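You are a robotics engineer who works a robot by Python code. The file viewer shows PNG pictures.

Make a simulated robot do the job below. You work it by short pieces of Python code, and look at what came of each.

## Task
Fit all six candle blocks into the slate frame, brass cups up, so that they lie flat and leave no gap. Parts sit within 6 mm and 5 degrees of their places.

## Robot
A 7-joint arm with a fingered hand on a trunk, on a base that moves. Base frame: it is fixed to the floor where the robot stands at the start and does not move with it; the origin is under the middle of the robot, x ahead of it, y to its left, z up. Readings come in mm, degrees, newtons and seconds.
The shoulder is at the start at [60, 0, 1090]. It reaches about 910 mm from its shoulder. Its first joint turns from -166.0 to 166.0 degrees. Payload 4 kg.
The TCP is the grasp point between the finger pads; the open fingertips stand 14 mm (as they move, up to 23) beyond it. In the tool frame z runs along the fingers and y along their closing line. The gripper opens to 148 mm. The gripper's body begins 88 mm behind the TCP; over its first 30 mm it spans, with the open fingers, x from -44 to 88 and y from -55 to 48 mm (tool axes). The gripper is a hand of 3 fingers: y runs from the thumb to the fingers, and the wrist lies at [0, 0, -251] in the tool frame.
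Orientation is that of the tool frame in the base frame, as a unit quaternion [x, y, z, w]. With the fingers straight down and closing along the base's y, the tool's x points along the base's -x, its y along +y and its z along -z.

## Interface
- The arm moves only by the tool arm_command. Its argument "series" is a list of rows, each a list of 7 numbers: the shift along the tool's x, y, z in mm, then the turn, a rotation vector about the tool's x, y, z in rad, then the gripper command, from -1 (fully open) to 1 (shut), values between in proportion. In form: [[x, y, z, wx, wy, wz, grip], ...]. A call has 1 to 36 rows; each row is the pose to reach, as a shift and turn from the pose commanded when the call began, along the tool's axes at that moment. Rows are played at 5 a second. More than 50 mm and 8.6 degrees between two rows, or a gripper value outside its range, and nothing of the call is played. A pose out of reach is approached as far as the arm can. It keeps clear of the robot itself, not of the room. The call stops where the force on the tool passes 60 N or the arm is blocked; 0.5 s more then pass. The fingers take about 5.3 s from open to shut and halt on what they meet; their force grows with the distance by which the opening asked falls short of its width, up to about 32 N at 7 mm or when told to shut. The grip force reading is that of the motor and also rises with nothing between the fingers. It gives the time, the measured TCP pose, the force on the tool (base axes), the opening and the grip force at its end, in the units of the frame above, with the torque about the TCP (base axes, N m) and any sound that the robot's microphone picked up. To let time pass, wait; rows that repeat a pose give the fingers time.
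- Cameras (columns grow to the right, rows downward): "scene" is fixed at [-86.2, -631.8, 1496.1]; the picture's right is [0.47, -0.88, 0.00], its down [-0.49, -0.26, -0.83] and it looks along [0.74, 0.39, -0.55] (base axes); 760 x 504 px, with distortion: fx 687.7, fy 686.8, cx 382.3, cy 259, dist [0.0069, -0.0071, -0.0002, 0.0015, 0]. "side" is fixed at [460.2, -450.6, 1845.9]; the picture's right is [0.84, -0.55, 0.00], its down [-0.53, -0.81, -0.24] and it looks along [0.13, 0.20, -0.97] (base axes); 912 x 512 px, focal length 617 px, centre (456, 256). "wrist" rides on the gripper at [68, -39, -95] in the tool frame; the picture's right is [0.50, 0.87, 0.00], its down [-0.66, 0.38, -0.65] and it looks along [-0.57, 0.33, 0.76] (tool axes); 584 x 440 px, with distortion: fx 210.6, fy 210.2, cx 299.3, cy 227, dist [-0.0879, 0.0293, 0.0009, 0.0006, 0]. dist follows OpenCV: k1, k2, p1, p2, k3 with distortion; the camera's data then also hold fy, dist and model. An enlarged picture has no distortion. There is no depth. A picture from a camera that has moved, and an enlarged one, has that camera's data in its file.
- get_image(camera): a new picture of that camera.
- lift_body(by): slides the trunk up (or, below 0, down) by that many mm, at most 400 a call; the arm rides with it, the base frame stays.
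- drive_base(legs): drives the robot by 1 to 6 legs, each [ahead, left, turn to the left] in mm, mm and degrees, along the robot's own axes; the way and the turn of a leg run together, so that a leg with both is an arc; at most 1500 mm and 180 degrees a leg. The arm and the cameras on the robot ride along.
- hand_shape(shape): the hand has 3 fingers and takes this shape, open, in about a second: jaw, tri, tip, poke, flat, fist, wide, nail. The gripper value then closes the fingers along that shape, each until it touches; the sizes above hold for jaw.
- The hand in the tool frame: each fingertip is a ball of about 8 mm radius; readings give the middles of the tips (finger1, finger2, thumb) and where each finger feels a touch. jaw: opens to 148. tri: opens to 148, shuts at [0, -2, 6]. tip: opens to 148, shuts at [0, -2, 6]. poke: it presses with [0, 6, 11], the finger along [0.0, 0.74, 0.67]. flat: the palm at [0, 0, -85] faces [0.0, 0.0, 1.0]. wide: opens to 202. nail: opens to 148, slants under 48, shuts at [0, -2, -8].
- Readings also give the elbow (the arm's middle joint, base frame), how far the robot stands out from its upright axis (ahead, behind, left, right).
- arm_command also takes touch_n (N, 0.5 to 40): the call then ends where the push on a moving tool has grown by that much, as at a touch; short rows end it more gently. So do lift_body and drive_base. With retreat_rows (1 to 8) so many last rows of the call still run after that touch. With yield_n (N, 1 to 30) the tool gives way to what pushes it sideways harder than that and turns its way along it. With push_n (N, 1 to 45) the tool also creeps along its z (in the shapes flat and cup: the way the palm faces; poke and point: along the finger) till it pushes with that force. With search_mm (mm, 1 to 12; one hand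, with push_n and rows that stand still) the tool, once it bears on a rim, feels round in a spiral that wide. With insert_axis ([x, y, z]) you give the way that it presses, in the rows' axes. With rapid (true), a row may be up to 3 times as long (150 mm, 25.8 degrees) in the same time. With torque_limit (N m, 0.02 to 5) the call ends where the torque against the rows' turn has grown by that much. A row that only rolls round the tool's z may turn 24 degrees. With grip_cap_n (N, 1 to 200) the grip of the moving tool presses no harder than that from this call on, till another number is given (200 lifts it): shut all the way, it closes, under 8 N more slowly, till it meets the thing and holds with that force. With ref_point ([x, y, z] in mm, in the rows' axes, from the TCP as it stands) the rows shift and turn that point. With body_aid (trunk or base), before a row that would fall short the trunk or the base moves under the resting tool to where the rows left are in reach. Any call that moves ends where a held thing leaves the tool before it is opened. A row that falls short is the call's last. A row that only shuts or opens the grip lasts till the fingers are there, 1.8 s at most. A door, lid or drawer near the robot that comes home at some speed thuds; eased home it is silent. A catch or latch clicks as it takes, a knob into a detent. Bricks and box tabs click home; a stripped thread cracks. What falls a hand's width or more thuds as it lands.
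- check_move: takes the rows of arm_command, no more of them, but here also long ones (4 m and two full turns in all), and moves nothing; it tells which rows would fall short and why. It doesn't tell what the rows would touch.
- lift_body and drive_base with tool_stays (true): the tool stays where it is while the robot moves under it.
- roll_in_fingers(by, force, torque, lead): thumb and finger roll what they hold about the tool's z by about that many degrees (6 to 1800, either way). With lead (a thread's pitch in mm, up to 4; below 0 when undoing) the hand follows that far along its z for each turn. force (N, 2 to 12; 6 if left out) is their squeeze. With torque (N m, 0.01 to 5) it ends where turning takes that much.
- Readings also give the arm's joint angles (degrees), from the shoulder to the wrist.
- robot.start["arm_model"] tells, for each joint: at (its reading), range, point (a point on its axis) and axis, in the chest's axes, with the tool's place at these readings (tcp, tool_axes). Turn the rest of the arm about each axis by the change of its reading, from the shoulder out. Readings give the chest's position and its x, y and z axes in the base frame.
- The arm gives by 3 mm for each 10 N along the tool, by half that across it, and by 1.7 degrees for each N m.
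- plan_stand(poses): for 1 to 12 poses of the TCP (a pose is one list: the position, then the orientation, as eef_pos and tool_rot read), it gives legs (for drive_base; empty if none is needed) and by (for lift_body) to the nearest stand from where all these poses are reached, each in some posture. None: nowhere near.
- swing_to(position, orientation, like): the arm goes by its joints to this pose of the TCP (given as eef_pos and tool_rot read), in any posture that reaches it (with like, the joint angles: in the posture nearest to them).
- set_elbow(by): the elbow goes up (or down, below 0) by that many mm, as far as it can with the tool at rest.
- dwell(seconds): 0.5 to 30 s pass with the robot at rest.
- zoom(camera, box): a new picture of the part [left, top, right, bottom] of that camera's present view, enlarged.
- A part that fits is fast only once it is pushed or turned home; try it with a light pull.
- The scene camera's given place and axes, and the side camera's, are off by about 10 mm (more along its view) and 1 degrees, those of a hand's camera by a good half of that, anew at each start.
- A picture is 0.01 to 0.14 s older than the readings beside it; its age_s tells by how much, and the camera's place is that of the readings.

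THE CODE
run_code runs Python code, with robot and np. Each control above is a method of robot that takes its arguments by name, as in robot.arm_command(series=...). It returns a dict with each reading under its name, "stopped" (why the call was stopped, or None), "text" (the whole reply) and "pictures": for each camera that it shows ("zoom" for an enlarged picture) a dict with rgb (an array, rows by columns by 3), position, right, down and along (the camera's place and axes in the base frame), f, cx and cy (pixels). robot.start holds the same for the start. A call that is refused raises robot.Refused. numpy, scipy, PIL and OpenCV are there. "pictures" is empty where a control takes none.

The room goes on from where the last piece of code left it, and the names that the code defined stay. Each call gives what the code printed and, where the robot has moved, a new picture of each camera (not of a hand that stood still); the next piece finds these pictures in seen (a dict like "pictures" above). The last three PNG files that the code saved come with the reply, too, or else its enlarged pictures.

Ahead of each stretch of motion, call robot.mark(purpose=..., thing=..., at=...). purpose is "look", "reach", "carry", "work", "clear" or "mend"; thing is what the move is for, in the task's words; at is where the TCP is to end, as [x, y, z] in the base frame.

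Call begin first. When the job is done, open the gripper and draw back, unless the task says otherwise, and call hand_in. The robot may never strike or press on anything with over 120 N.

Request:
begin()

```text
The code runs in /workdir/runs/start0.
t: 0.0
eef_pos: [145.6, -284.5, 1157.9]
tool_rot: [0.0, 1.0, 0.0, 0.0]
force: [-0.3, -0.5, -0.1]
torque: [-0.03, 0.0, 0.02]
width: 147.8
gripper_force: 0.1
shape: jaw
fingertips: [[71.3, 41.0, 6.1], [-72.0, 40.2, 6.6], [-0.7, -82.4, 5.8]]
joint angles: [-9.0, -29.8, -56.7, 110.7, -24.6, 87.1, -132.5]
elbow: [-86.0, -52.7, 1392.1]
trunk travel left (down, up): [-525.0, 65.0]
robot x, y, heading: [0.3, 0.4, 0.2]
stands out: [261.0, 285.0, 309.0, 375.0]
chest position: [-0.5, -0.1, 1090.6]
chest axes: [[1.0, 0.0, 0.0001], [0.0, 1.0, 0.0], [-0.0001, 0.0, 1.0]]
at 0 s; pictures: scene, wrist, side
```

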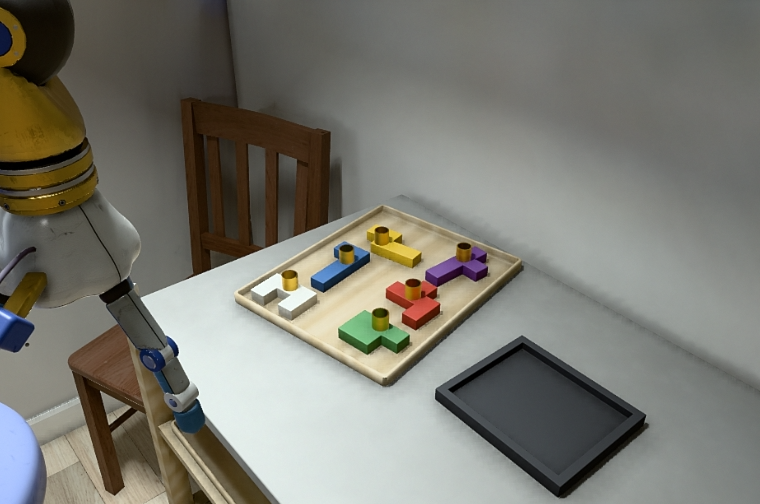

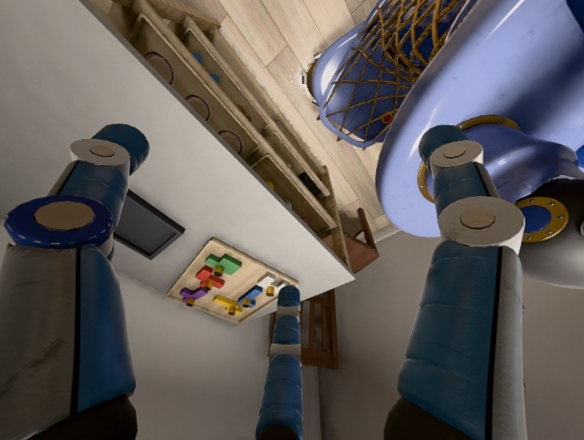

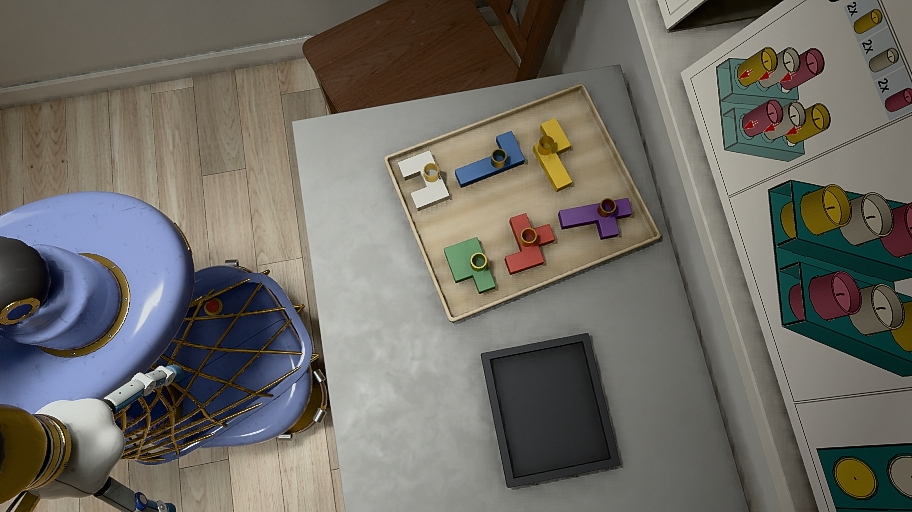

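```python
from PIL import Image
import pickle
print(robot.start.keys())
print(robot.start['arm_model'])
z1=robot.zoom(camera='side',box=[375,75,675,330])
z2=robot.zoom(camera='side',box=[455,320,655,500])
z3=robot.zoom(camera='scene',box=[225,195,535,395])
for n,z in (('z1',z1),('z2',z2),('z3',z3)):
    p=z['pictures']['zoom']; print(p['rgb'].shape,{k:v for k,v in p.items() if k!='rgb'})
    Image.fromarray(p['rgb']).save(n+'.png')
```

```text
dict_keys(['stopped', 'text', 't', 'eef_pos', 'tool_rot', 'force', 'torque', 'width', 'gripper_force', 'shape', 'fingertips', 'joint angles', 'elbow', 'trunk travel left (down, up)', 'robot x, y, heading', 'stands out', 'chest position', 'chest axes', 'pictures', 'arm_model'])
{'at': [-9.04, -29.85, -56.74, 110.68, -24.63, 87.08, -132.52], 'range': [[-164.0, 164.0], [-84.0, 118.0], [-147.0, 147.0], [2.0, 147.0], [-164.0, 164.0], [-115.0, 115.0], [-172.0, 172.0]], 'point': [[60.1, 0.0, -161.7], [60.1, 0.0, 0.2], [10.5, -7.9, 87.8], [-83.4, -53.8, 302.1], [-16.3, -136.0, 330.0], [145.6, -284.4, 318.8], [145.6, -284.4, 248.8]], 'axis': [[-0.0001, 0.0, -1.0], [-0.1572, 0.9876, 0.0], [-0.4915, -0.0782, 0.8674], [0.6301, 0.6556, 0.4162], [0.7361, -0.675, -0.051], [0.6759, 0.737, 0.0], [-0.0001, 0.0001, -1.0]], 'slides': [False, False, False, False, False, False, False], 'tcp': [145.6, -284.4, 68.1], 'tool_axes': [[-1.0, 0.0001, 0.0001], [0.0001, 1.0, 0.0001], [-0.0001, 0.0001, -1.0]]}
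(512, 912, 3) {'position': array([ 460.2, -450.6, 1845.9]), 'right': array([ 0.8376, -0.5463,  0.    ]), 'down': array([-0.5297, -0.8122, -0.2446]), 'along': array([ 0.1336,  0.2049, -0.9696]), 'f': 1239.5, 'cx': 317.5, 'cy': 363.4, 'age_s': 0.091}
(512, 912, 3) {'position': array([ 460.2, -450.6, 1845.9]), 'right': array([ 0.8376, -0.5463,  0.    ]), 'down': array([-0.5297, -0.8122, -0.2446]), 'along': array([ 0.1336,  0.2049, -0.9696]), 'f': 1755.9, 'cx': 174.4, 'cy': -182.0, 'age_s': 0.091}
(505, 760, 3) {'position': array([ -86.2, -631.8, 1496.1]), 'right': array([ 0.4705, -0.8824,  0.    ]), 'down': array([-0.4878, -0.2601, -0.8333]), 'along': array([ 0.7353,  0.3921, -0.5528]), 'f': 1686.4, 'cx': 386.0, 'cy': 163.7, 'age_s': 0.067}
at 0 s; pictures: z1.png, z2.png, z3.png
```

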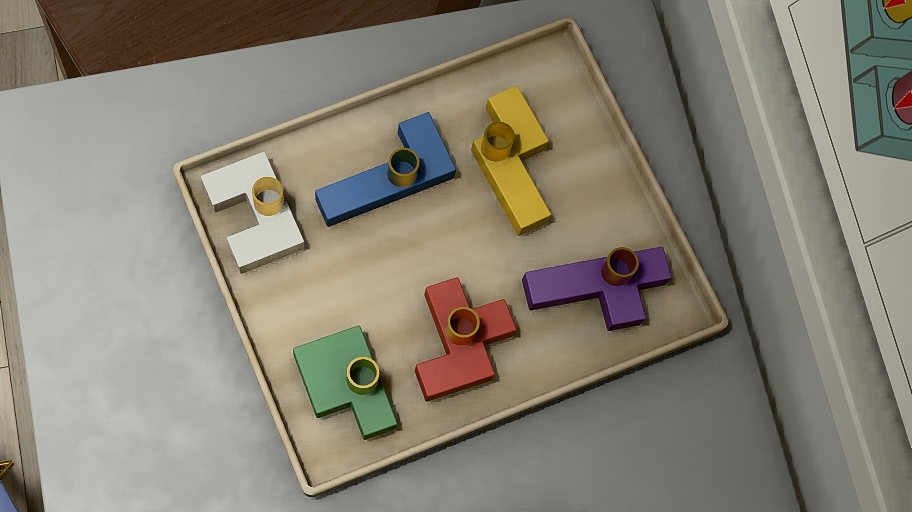

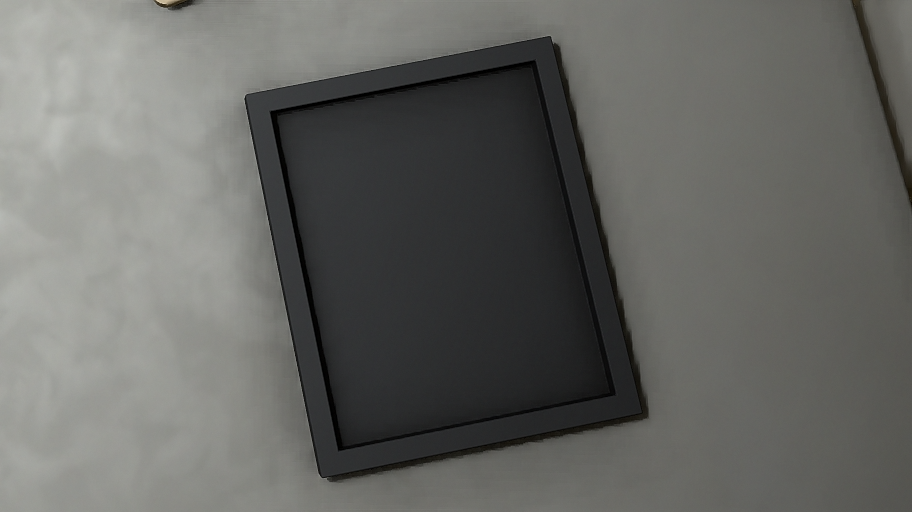

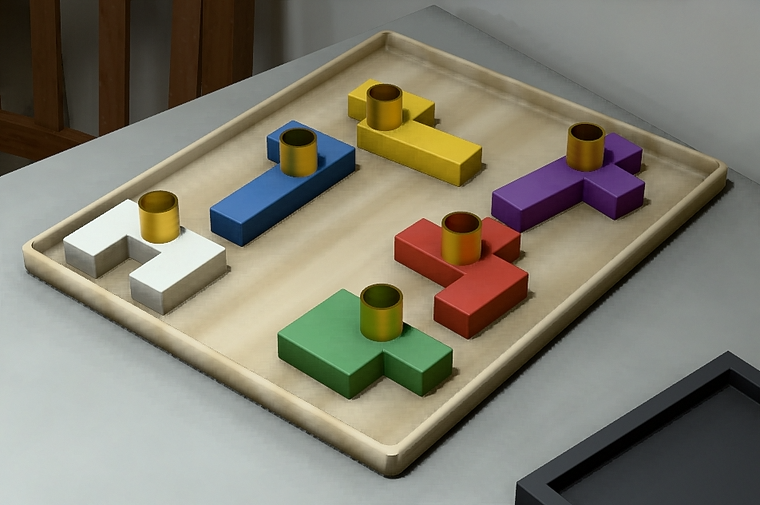

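```python
Z={}
def zoom(name,cam,box,save=True):
    p=robot.zoom(camera=cam,box=box)['pictures']['zoom']; Z[name]=p
    if save: Image.fromarray(p['rgb']).save(name+'.png')
    print(name,p['rgb'].shape,p['f'],p['cx'],p['cy'])
    return p
Z['z1']=z1['pictures']['zoom'];Z['z2']=z2['pictures']['zoom'];Z['z3']=z3['pictures']['zoom']
zoom('s1','side',[390,110,580,216])
zoom('s2','side',[438,188,638,300])
zoom('c1','scene',[420,325,670,500])
print({k:v for k,v in robot.start['pictures']['wrist'].items() if k!='rgb'})
print({k:v for k,v in robot.start['pictures']['scene'].items() if k!='rgb'})
```

```text
s1 (512, 912, 3) 2963.1 316.8 702.4
s2 (512, 912, 3) 2815.0 82.1 310.7
c1 (505, 760, 3) 1981.2 -87.4 -190.2
{'position': array([  77.4, -323.6, 1252.7]), 'right': array([-4.996e-01,  8.663e-01,  1.000e-04]), 'down': array([0.6554, 0.3779, 0.654 ]), 'along': array([ 0.5665,  0.3269, -0.7565]), 'f': 210.6, 'cx': 299.3, 'cy': 227.0, 'fy': 210.2, 'dist': array([-0.0879,  0.0293,  0.0009,  0.0006,  0.    ]), 'model': 'radial', 'age_s': 0.029}
{'position': array([ -86.2, -631.8, 1496.1]), 'right': array([ 0.4705, -0.8824,  0.    ]), 'down': array([-0.4878, -0.2601, -0.8333]), 'along': array([ 0.7353,  0.3921, -0.5528]), 'f': 687.7, 'cx': 382.3, 'cy': 259.0, 'fy': 686.8, 'dist': array([ 0.0069, -0.0071, -0.0002,  0.0015,  0.    ]), 'model': 'radial', 'age_s': 0.067}
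at 0 s; pictures: s1.png, s2.png, c1.png
```

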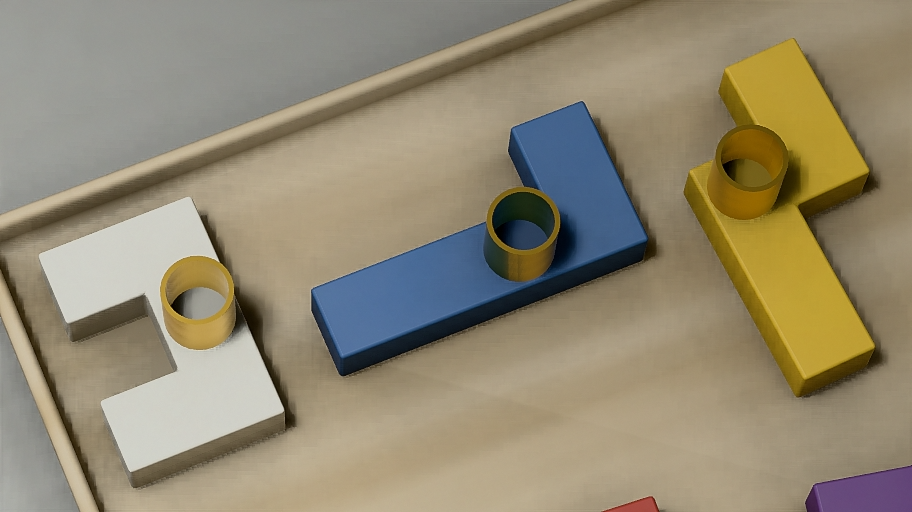

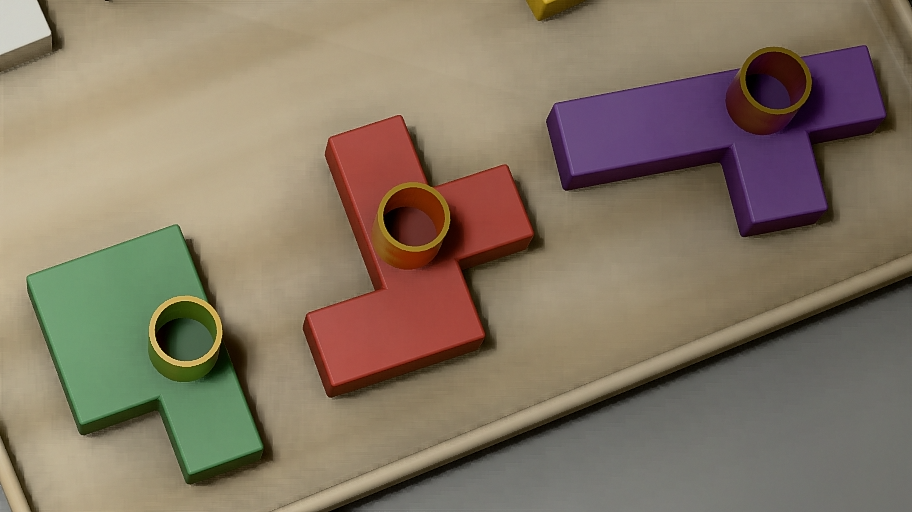

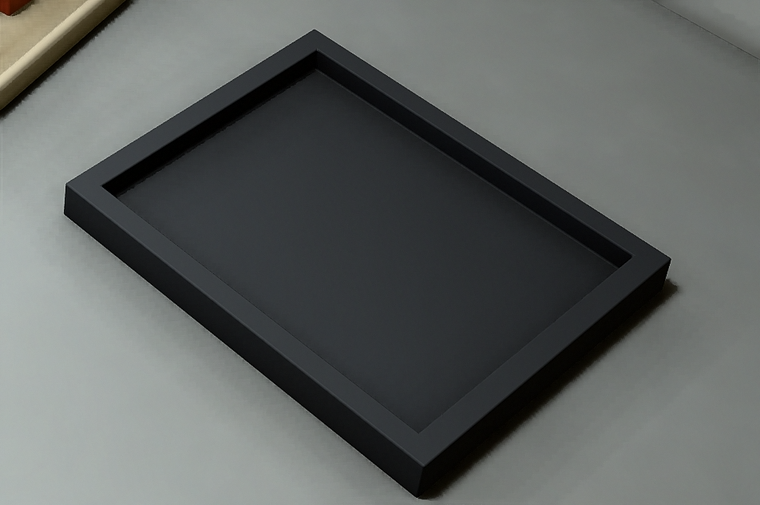

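```python
zoom('c2','scene',[245,215,430,338])
zoom('c3','scene',[325,235,510,358])
zoom('w0','wrist',[105,180,305,330])
```

```text
c2 (505, 760, 3) 2815.4 563.5 180.3
c3 (505, 760, 3) 2815.4 236.2 98.4
w0 (443, 584, 3) 575.8 568.1 139.6
at 0 s; pictures: c2.png, c3.png, w0.png
```

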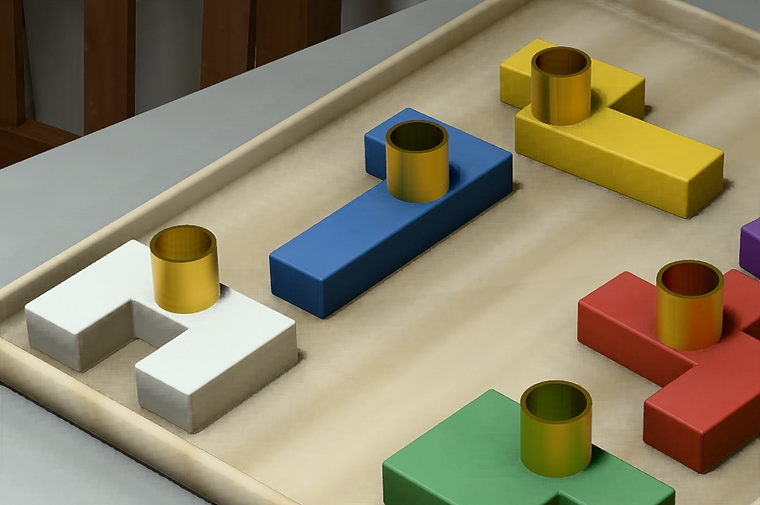

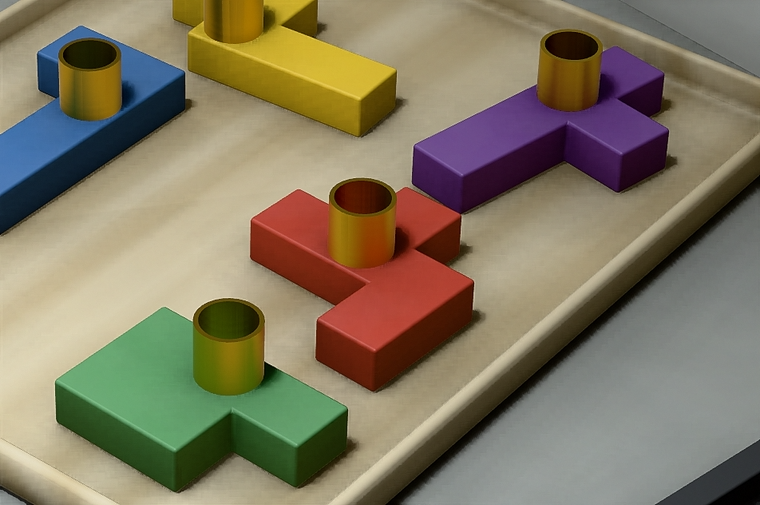

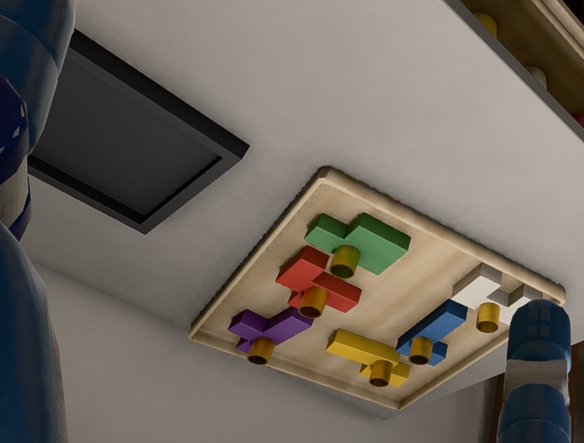

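```python
from scipy.spatial.transform import Rotation as Rot
from scipy.optimize import least_squares
import cv2
np.set_printoptions(precision=2,suppress=True,linewidth=160)
def camR(p):
    M=np.array([p['right'],p['down'],p['along']]).T
    u,s,vt=np.linalg.svd(M); return u@vt
def ray(p,uv):
    d=camR(p)@np.array([(uv[0]-p['cx'])/p['f'],(uv[1]-p['cy'])/p['f'],1]); return np.array(p['position']),d/np.linalg.norm(d)
def tri(obs):
    A=np.zeros((3,3));b=np.zeros(3);rs=[ray(Z[n],uv) for n,uv in obs]
    for o,d in rs:
        M=np.eye(3)-np.outer(d,d);A+=M;b+=M@o
    X=np.linalg.solve(A,b)
    return X,[round(float(np.linalg.norm(np.cross(X-o,d))),1) for o,d in rs]
cups={'U':[('s1',(197.5,288.5)),('c2',(183,243.5))],'L':[('s1',(523,219.5)),('c2',(417,137))],'N':[('s1',(751.5,157)),('c2',(561,61.5))],
'P':[('s2',(186,331)),('c3',(228.5,320))],'F':[('s2',(414,217)),('c3',(363,197.5))],'Y':[('s2',(775.5,80)),('c3',(571,46))]}
for k,o in cups.items(): print(k,*tri(o))
pts={'U1':[('s1',(131,472)),('c2',(189,393))],'U1b':[('s1',(135,488)),('c2',(191,433))],'U2':[('s1',(284,410)),('c2',(295,321))],'U3':[('s1',(39,256)),('c2',(25,305))],
'P1':[('s2',(28,277)),('c3',(56,380))],'P2':[('s2',(262,448)),('c3',(347,405))],'Y1':[('s2',(885,116)),('c3',(663,73))],'N1':[('s1',(874,346)),('c3',(396,69))],
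'fo1':[('z2',(247,94)),('c1',(66,183))],'fo2':[('z2',(551,36)),('c1',(316,29))],'fo3':[('z2',(641,413)),('c1',(671,260))],'fo4':[('z2',(322,476)),('c1',(422,467))],
'fi1':[('z2',(270,111)),('c1',(101,186))],'fi2':[('z2',(536,60)),('c1',(317,50))],'fi3':[('z2',(615,395)),('c1',(633,257))],'fi4':[('z2',(339,450)),('c1',(418,434))]}
T={}
for k,o in pts.items(): T[k]=tri(o)[0];print(k,*tri(o))
for a,b in (('fi1','fi2'),('fi2','fi3'),('fi3','fi4'),('fi4','fi1'),('U1','U2'),('U1','U3')): print(a,b,np.linalg.norm(T[a]-T[b]))
```

```text
U [637.82 -88.11 871.32] [8.4, 8.4]
L [ 748.93 -128.12  869.75] [8.8, 8.8]
N [ 830.64 -152.2   869.44] [9.3, 9.3]
P [ 617.88 -263.15  872.42] [8.8, 8.8]
F [ 710.32 -272.18  871.11] [9.2, 9.2]
Y [ 851.01 -300.47  869.26] [10.0, 10.0]
U1 [ 584.85 -125.32  848.2 ] [8.6, 8.6]
U1b [ 585.18 -124.71  828.66] [9.0, 9.0]
U2 [ 643.23 -134.86  846.91] [8.8, 8.8]
U3 [600.65 -37.69 848.28] [8.6, 8.6]
P1 [ 584.46 -210.23  848.38] [8.7, 8.7]
P2 [ 620.61 -309.85  849.52] [9.0, 9.0]
Y1 [ 886.54 -330.16  844.78] [10.5, 10.5]
N1 [ 834.38 -228.78  845.21] [9.7, 9.7]
fo1 [ 541.47 -387.85  843.97] [9.0, 9.0]
fo2 [ 705.56 -454.56  842.16] [9.7, 9.7]
fo3 [ 626.02 -645.7   843.38] [10.2, 10.2]
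fo4 [ 462.91 -578.63  844.66] [9.4, 9.4]
fi1 [ 547.14 -402.93  844.16] [8.9, 8.9]
fi2 [ 690.24 -460.6   842.06] [10.0, 10.0]
fi3 [ 619.66 -630.47  843.58] [10.2, 10.2]
fi4 [ 477.99 -572.71  844.63] [9.4, 9.4]
fi1 fi2 154.2981312161917
fi2 fi3 183.9581835216385
fi3 fi4 152.99847278509216
fi4 fi1 183.32045002063884
U1 U2 59.16606203196275
U1 U3 89.04223419911438
at 0 s; pictures: none, as the robot has not moved
```

```python
def onz(p,uv,z):
    o,d=ray(p,uv); return o+d*(z-o[2])/d[2]
outl={'U':('s1',[(39,256),(191,196),(284,410),(131,472),(101,402),(177,371),(145,294),(68,323)]),
'L':('s1',[(312,289),(341,360),(647,240),(583,101),(511,128)]),
'N':('s1',[(724,69),(794,38),(869,173),(798,206),(874,346),(803,380),(690,171)]),
'P':('s2',[(28,277),(178,224),(262,448),(191,475),(160,398),(82,424)]),
'F':('s2',[(329,138),(401,115),(507,164),(533,234),(457,261),(484,338),(333,388),(307,314),(386,288)]),
'Y':('s2',[(555,103),(867,45),(885,116),(807,131),(826,209),(752,223),(733,145),(572,176)])}
th0=np.radians(-22)
R2=lambda a:np.array([[np.cos(a),-np.sin(a)],[np.sin(a),np.cos(a)]])
for k,(n,l) in outl.items():
    c=onz(Z[n],cups[k][0][1],870.5)[:2]
    P=np.array([onz(Z[n],uv,847)[:2] for uv in l])-c
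    d=P[1]-P[0];a=np.arctan2(d[1],d[0]);a=(a-th0+np.pi/4)%(np.pi/2)-np.pi/4+th0
    print(k,c,np.degrees(a));print((P@R2(a)/30).T)
sp=robot.start['pictures']['side']
for uv in [(293,121),(345,511),(621,65),(749,511)]: print(onz(sp,uv,826))
for uv in [(386,157),(583,85),(663,239),(451,321)]: print('tray',onz(sp,uv,838))
```

```text
U [641.5  -95.74] -9.973864253737384
[[-1.5   0.48  0.45 -1.52 -1.52 -0.53 -0.51 -1.5 ]
 [ 1.44  1.44 -1.52 -1.53 -0.58 -0.57  0.49  0.51]]
L [ 752.08 -136.68] -12.180339667873804
[[-2.53 -2.53  1.47  1.44  0.49]
 [ 0.37 -0.6  -0.49  1.48  1.46]]
N [ 833.64 -161.3 ] -7.702174031071596
[[ 0.5   1.47  1.46  0.48  0.46 -0.51 -0.49]
 [ 1.45  1.45 -0.53 -0.54 -2.53 -2.54  0.43]]
P [ 621.57 -271.  ] -13.002909076791237
[[-1.48  0.48  0.44 -0.48 -0.5  -1.49]
 [ 1.47  1.47 -1.5  -1.52 -0.5  -0.48]]
F [ 713.82 -280.66] -14.733550501859352
[[-0.49  0.46  1.49  1.47  0.47  0.45 -1.51 -1.5  -0.47]
 [ 1.47  1.47  0.46 -0.48 -0.51 -1.52 -1.53 -0.56 -0.56]]
Y [ 853.96 -309.99] -22.144365161374996
[[-2.52  1.49  1.47  0.47  0.44 -0.5  -0.48 -2.53]
 [ 0.45  0.45 -0.49 -0.5  -1.52 -1.52 -0.5  -0.51]]
[491.68 135.81 826.  ]
[ 235.57 -481.44  826.  ]
[1055.05  -96.74  826.  ]
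[ 757.76 -822.01  826.  ]
tray [594.07 -20.44 838.  ]
tray [966.08 -95.8  838.  ]
tray [ 909.33 -404.47  838.  ]
tray [ 532.15 -325.25  838.  ]
at 0 s; pictures: none, as the robot has not moved
```

```python
cells={'U':[(0,1),(-1,1),(0,0),(0,-1),(-1,-1)],'L':[(-2,0),(-1,0),(0,0),(1,0),(1,1)],'N':[(1,1),(1,0),(0,0),(0,-1),(0,-2)],
'P':[(-1,1),(0,1),(-1,0),(0,0),(0,-1)],'F':[(0,1),(0,0),(1,0),(0,-1),(-1,-1)],'Y':[(-2,0),(-1,0),(0,0),(1,0),(0,-1)]}
def rotc(c,k):
    for _ in range(k%4): c=[(-y,x) for x,y in c]
    return c
sols=[]
def solve(free,left,cur):
    if not left: sols.append(dict(cur));return
    t=min(free)
    for n in left:
        for k in range(4):
            c=rotc(cells[n],k)
            for a in c:
                o=(t[0]-a[0],t[1]-a[1]);s={(x+o[0],y+o[1]) for x,y in c}
                if s<=free: solve(free-s,[m for m in left if m!=n],cur+[(n,(o,k))])
solve({(x,y) for x in range(5) for y in range(6)},list(cells),[])
for s in sols:
    print(s);g={}
    for n,(o,k) in s.items():
        for x,y in rotc(cells[n],k): g[(x+o[0],y+o[1])]=n if (x,y)==(0,0) else n.lower()
    for y in range(5,-1,-1): print(' '.join(g[(x,y)] for x in range(5)))
zoom('h1','scene',[0,190,330,450]);zoom('h2','side',[0,350,290,512]);
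```

```text
{'F': ((1, 1), 0), 'N': ((0, 3), 0), 'L': ((1, 5), 2), 'P': ((3, 0), 3), 'U': ((2, 3), 2), 'Y': ((4, 3), 3)}
l L l l y
l n u u y
N n U y Y
n f u u y
n F f p p
f f p P p
{'Y': ((0, 2), 1), 'P': ((1, 5), 1), 'L': ((3, 0), 0), 'U': ((2, 2), 0), 'F': ((3, 4), 2), 'N': ((4, 2), 2)}
p P p f f
p p f F n
y u u f n
Y y U n N
y u u n l
y l l L l
h1 (505, 760, 3) 1332.1 759.4 133.8
h2 (512, 912, 3) 1941.4 1434.0 -293.1
at 0 s; pictures: h1.png, h2.png
```

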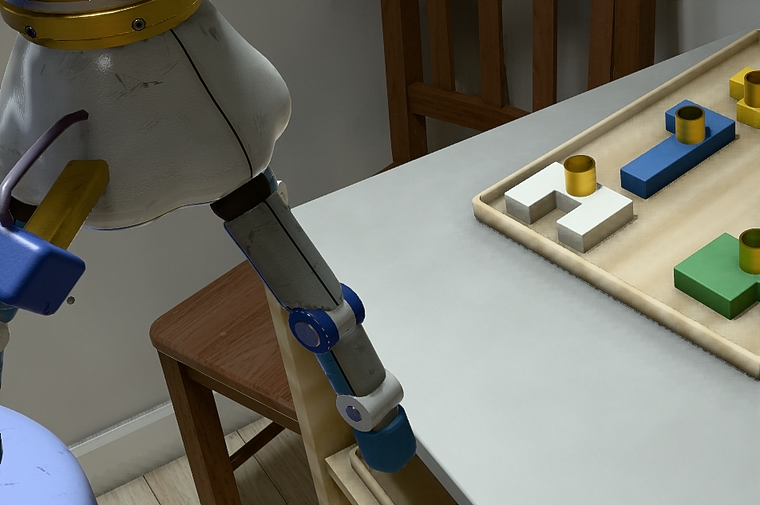

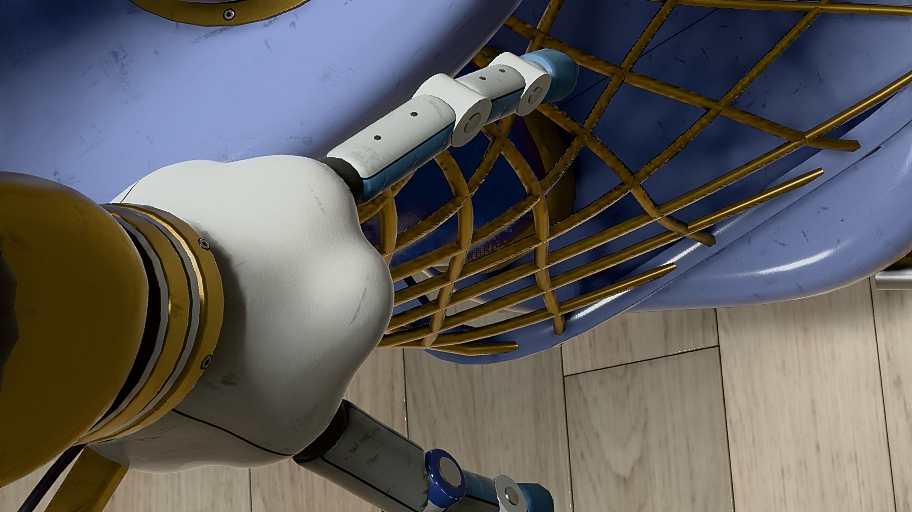

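```python
def Rtool(yaw): return Rot.from_euler('z',yaw,degrees=True)*Rot.from_quat([0,1,0,0])
def pose(p,yaw): return [float(x) for x in p]+[float(x) for x in Rtool(yaw).as_quat()]
C0={k:tri(o)[0] for k,o in cups.items()}
for k in C0:
    r=robot.plan_stand(poses=[pose([*C0[k][:2],865],0)]);print(k,r['text'])
r=robot.plan_stand(poses=[pose([*C0[k][:2],865],0) for k in C0]+[pose([*T[k][:2],865],0) for k in ('fi1','fi2','fi3','fi4')]);print(r['text'])
zoom('w1','wrist',[90,0,430,300]);zoom('c4','scene',[40,280,340,504]);
```

```text
U legs: [[75.0, 0.0, 0.0]]
by: 0.0
L legs: [[150.0, 75.0, 0.0]]
by: 0.0
N legs: None
by: None
P legs: [[75.0, -75.0, 0.0]]
by: 0.0
F legs: [[75.0, -150.0, 0.0]]
by: 0.0
Y legs: None
by: None
legs: None
by: None
w1 (443, 584, 3) 289.5 350.3 335.6
c4 (505, 760, 3) 1546.3 812.7 -47.4
at 0 s; pictures: scene, wrist, side, w1.png, c4.png
```

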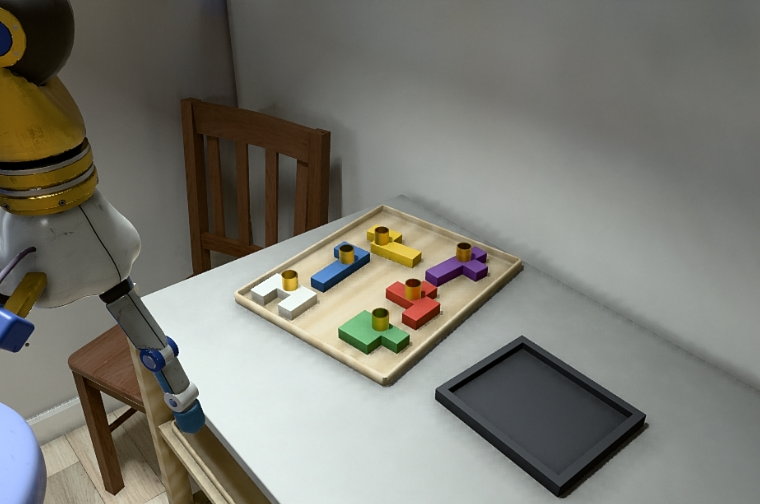

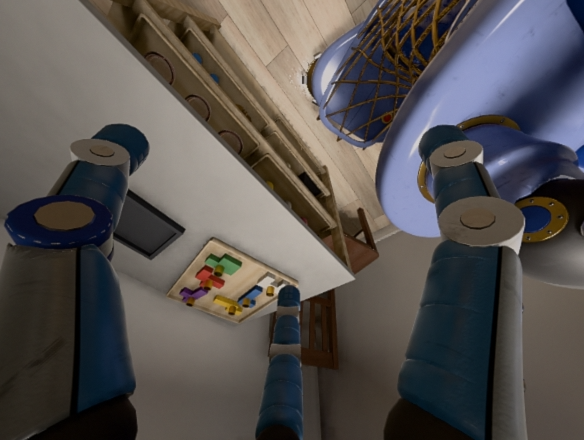

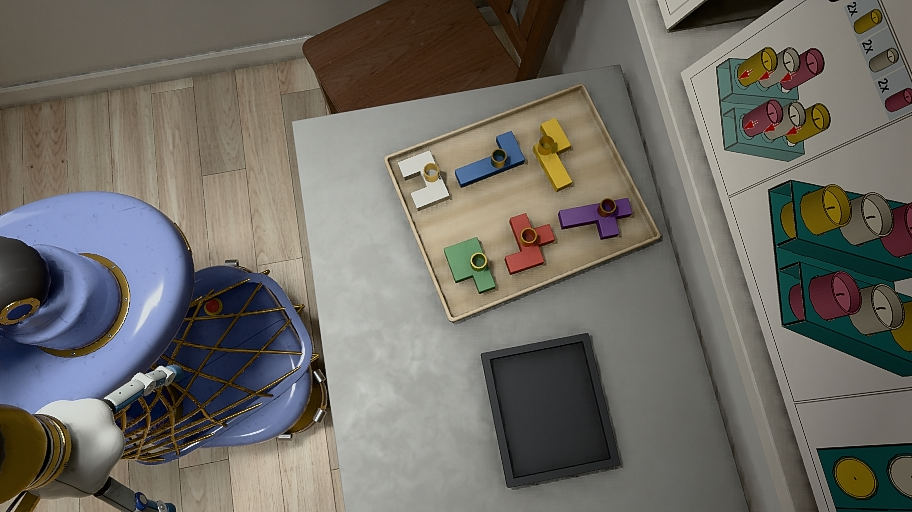

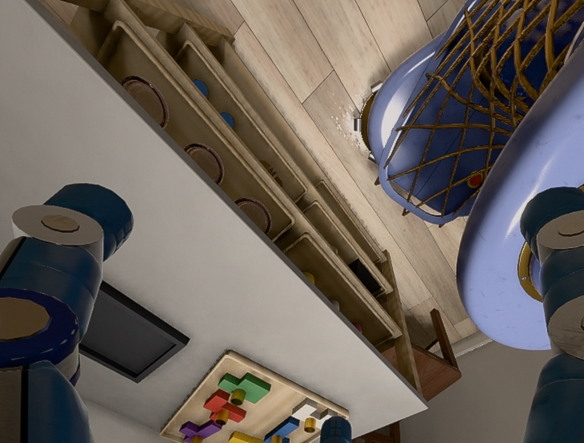

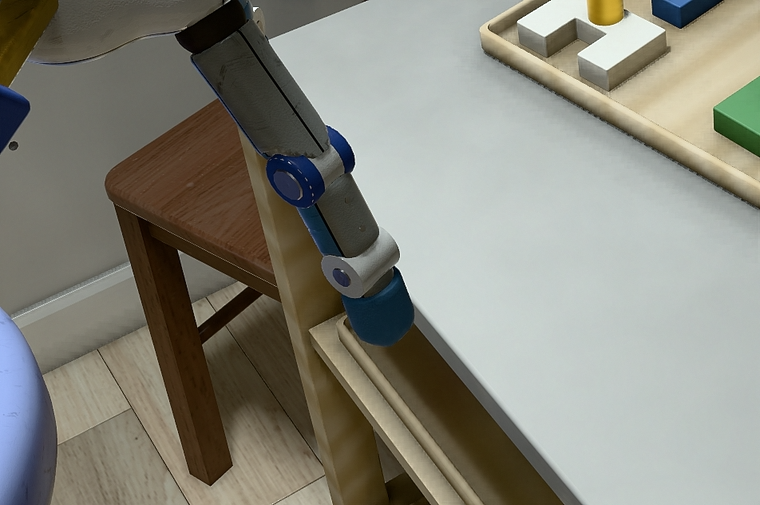

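```python
ua=np.radians(-22.5);U_=np.array([np.cos(ua),np.sin(ua),0]);V_=np.array([-np.sin(ua),np.cos(ua),0])
uv_=lambda X:np.array([X@U_,X@V_,X[2]])
for uv in [(234,38),(386,252)]: X=onz(Z['w1'],uv,0);print('foot',X,uv_(X))
for uv in [(27,0),(426,411),(230,205)]: X=onz(Z['w1'],uv,826);print('edge',X,uv_(X))
for uv in [(355,123)]: X=onz(Z['w1'],uv,60);print('wheel',X,uv_(X))
for uv in [(326,395),(232,262)]: X=onz(sp,uv,60);print('wheel side',X,uv_(X))
for k in C0: print(k,uv_(C0[k]))
for k in ('fi1','fi2','fi3','fi4'): print(k,uv_(T[k]))
am=robot.start['arm_model'];AP=np.array(am['point']);AX=np.array(am['axis']);AT=np.array(am['at']);RG=np.array(am['range'])
def fk(q,full=False):
    R=np.eye(3);t=np.zeros(3);ps=[]
    for i in range(7):
        ps.append(R@AP[i]+t)
        Ri=Rot.from_rotvec(AX[i]/np.linalg.norm(AX[i])*np.radians(q[i]-AT[i])).as_matrix()
        t=R@(AP[i]-Ri@AP[i])+t;R=R@Ri
    p=R@np.array(am['tcp'])+t;Rt=R@np.array(am['tool_axes']).T
    return (p,Rt,ps) if full else (p,Rt)
for e in (2,10,20,25,30,35,40,50,60):
    q=AT.copy();q[3]=e;_,_,ps=fk(q,True);print(e,np.linalg.norm(ps[5]-ps[1]))
def rel(p0,R0,p,R): return list(R0.inv().apply(np.array(p)-p0))+list((R0.inv()*R).as_rotvec())
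p0=np.array(robot.start['eef_pos']);R0=Rot.from_quat(robot.start['tool_rot'])
for x in (700,720,740,760):
    print(x,robot.check_move(series=[rel(p0,R0,[x,0,865],Rtool(0))+[-1]])['text'])
```

```text
foot [ 159.37 -682.71    0.  ] [ 408.5  -569.76    0.  ]
foot [495.64 106.46   0.  ] [417.17 288.02   0.  ]
edge [ 180.13 -627.43  826.  ] [ 406.53 -510.74  826.  ]
edge [518.95 150.89 826.  ] [421.71 337.99 826.  ]
edge [ 271.54 -406.21  826.  ] [ 406.32 -271.38  826.  ]
wheel [ 151.75 -262.46   60.  ] [ 240.64 -184.41   60.  ]
wheel side [ 177.76 -211.74   60.  ] [ 245.26 -127.59   60.  ]
wheel side [137.78 275.56  60.  ] [ 21.84 307.31  60.  ]
U [622.99 162.68 871.32]
L [740.95 168.23 869.75]
N [825.66 177.26 869.44]
P [671.55  -6.67 872.42]
F [760.4   20.37 871.11]
Y [901.22  48.07 869.26]
fi1 [ 659.69 -162.88  844.16]
fi2 [ 813.97 -161.4   842.06]
fi3 [ 813.76 -345.35  843.58]
fi4 [ 660.77 -346.19  844.63]
2 661.1299640265108
10 663.8121235408491
20 662.6187309834132
25 660.1296146900904
30 656.3844091978432
35 651.3902524239652
40 645.1566629529158
50 629.0210520595408
60 608.1005503313703
700 every row is in reach
fingertips at the last pose, as now bent (base frame): [[629.0, 41.0, 859.0], [771.0, 41.0, 860.0], [700.0, -82.0, 859.0]]
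720 every row is in reach
fingertips at the last pose, as now bent (base frame): [[649.0, 41.0, 859.0], [791.0, 41.0, 860.0], [720.0, -82.0, 859.0]]
740 would fall short: row 1 (row 1: the arm is stretched; short by 21.0 mm and 0.0 degrees; no clear posture reaches the last pose from here; it does with the base 100.0 mm ahead and 0.0 to the left; it does with the tool turned by [0.0, -15.0, 0.0] degrees about the base axes; with body_aid the robot looks for a place from which the rows are in reach)
fingertips at the last pose, as now bent (base frame): [[669.0, 41.0, 859.0], [811.0, 41.0, 860.0], [740.0, -82.0, 859.0]]
760 would fall short: row 1 (row 1: the arm is stretched; short by 46.0 mm and 0.0 degrees; no clear posture reaches the last pose from here; it does with the base 100.0 mm ahead and 0.0 to the left; it does with the tool turned by [21.0, -21.0, 0.0] degrees about the base axes; with body_aid the robot looks for a place from which the rows are in reach)
fingertips at the last pose, as now bent (base frame): [[689.0, 41.0, 859.0], [831.0, 41.0, 860.0], [760.0, -82.0, 859.0]]
at 0 s; pictures: scene, wrist, side
```

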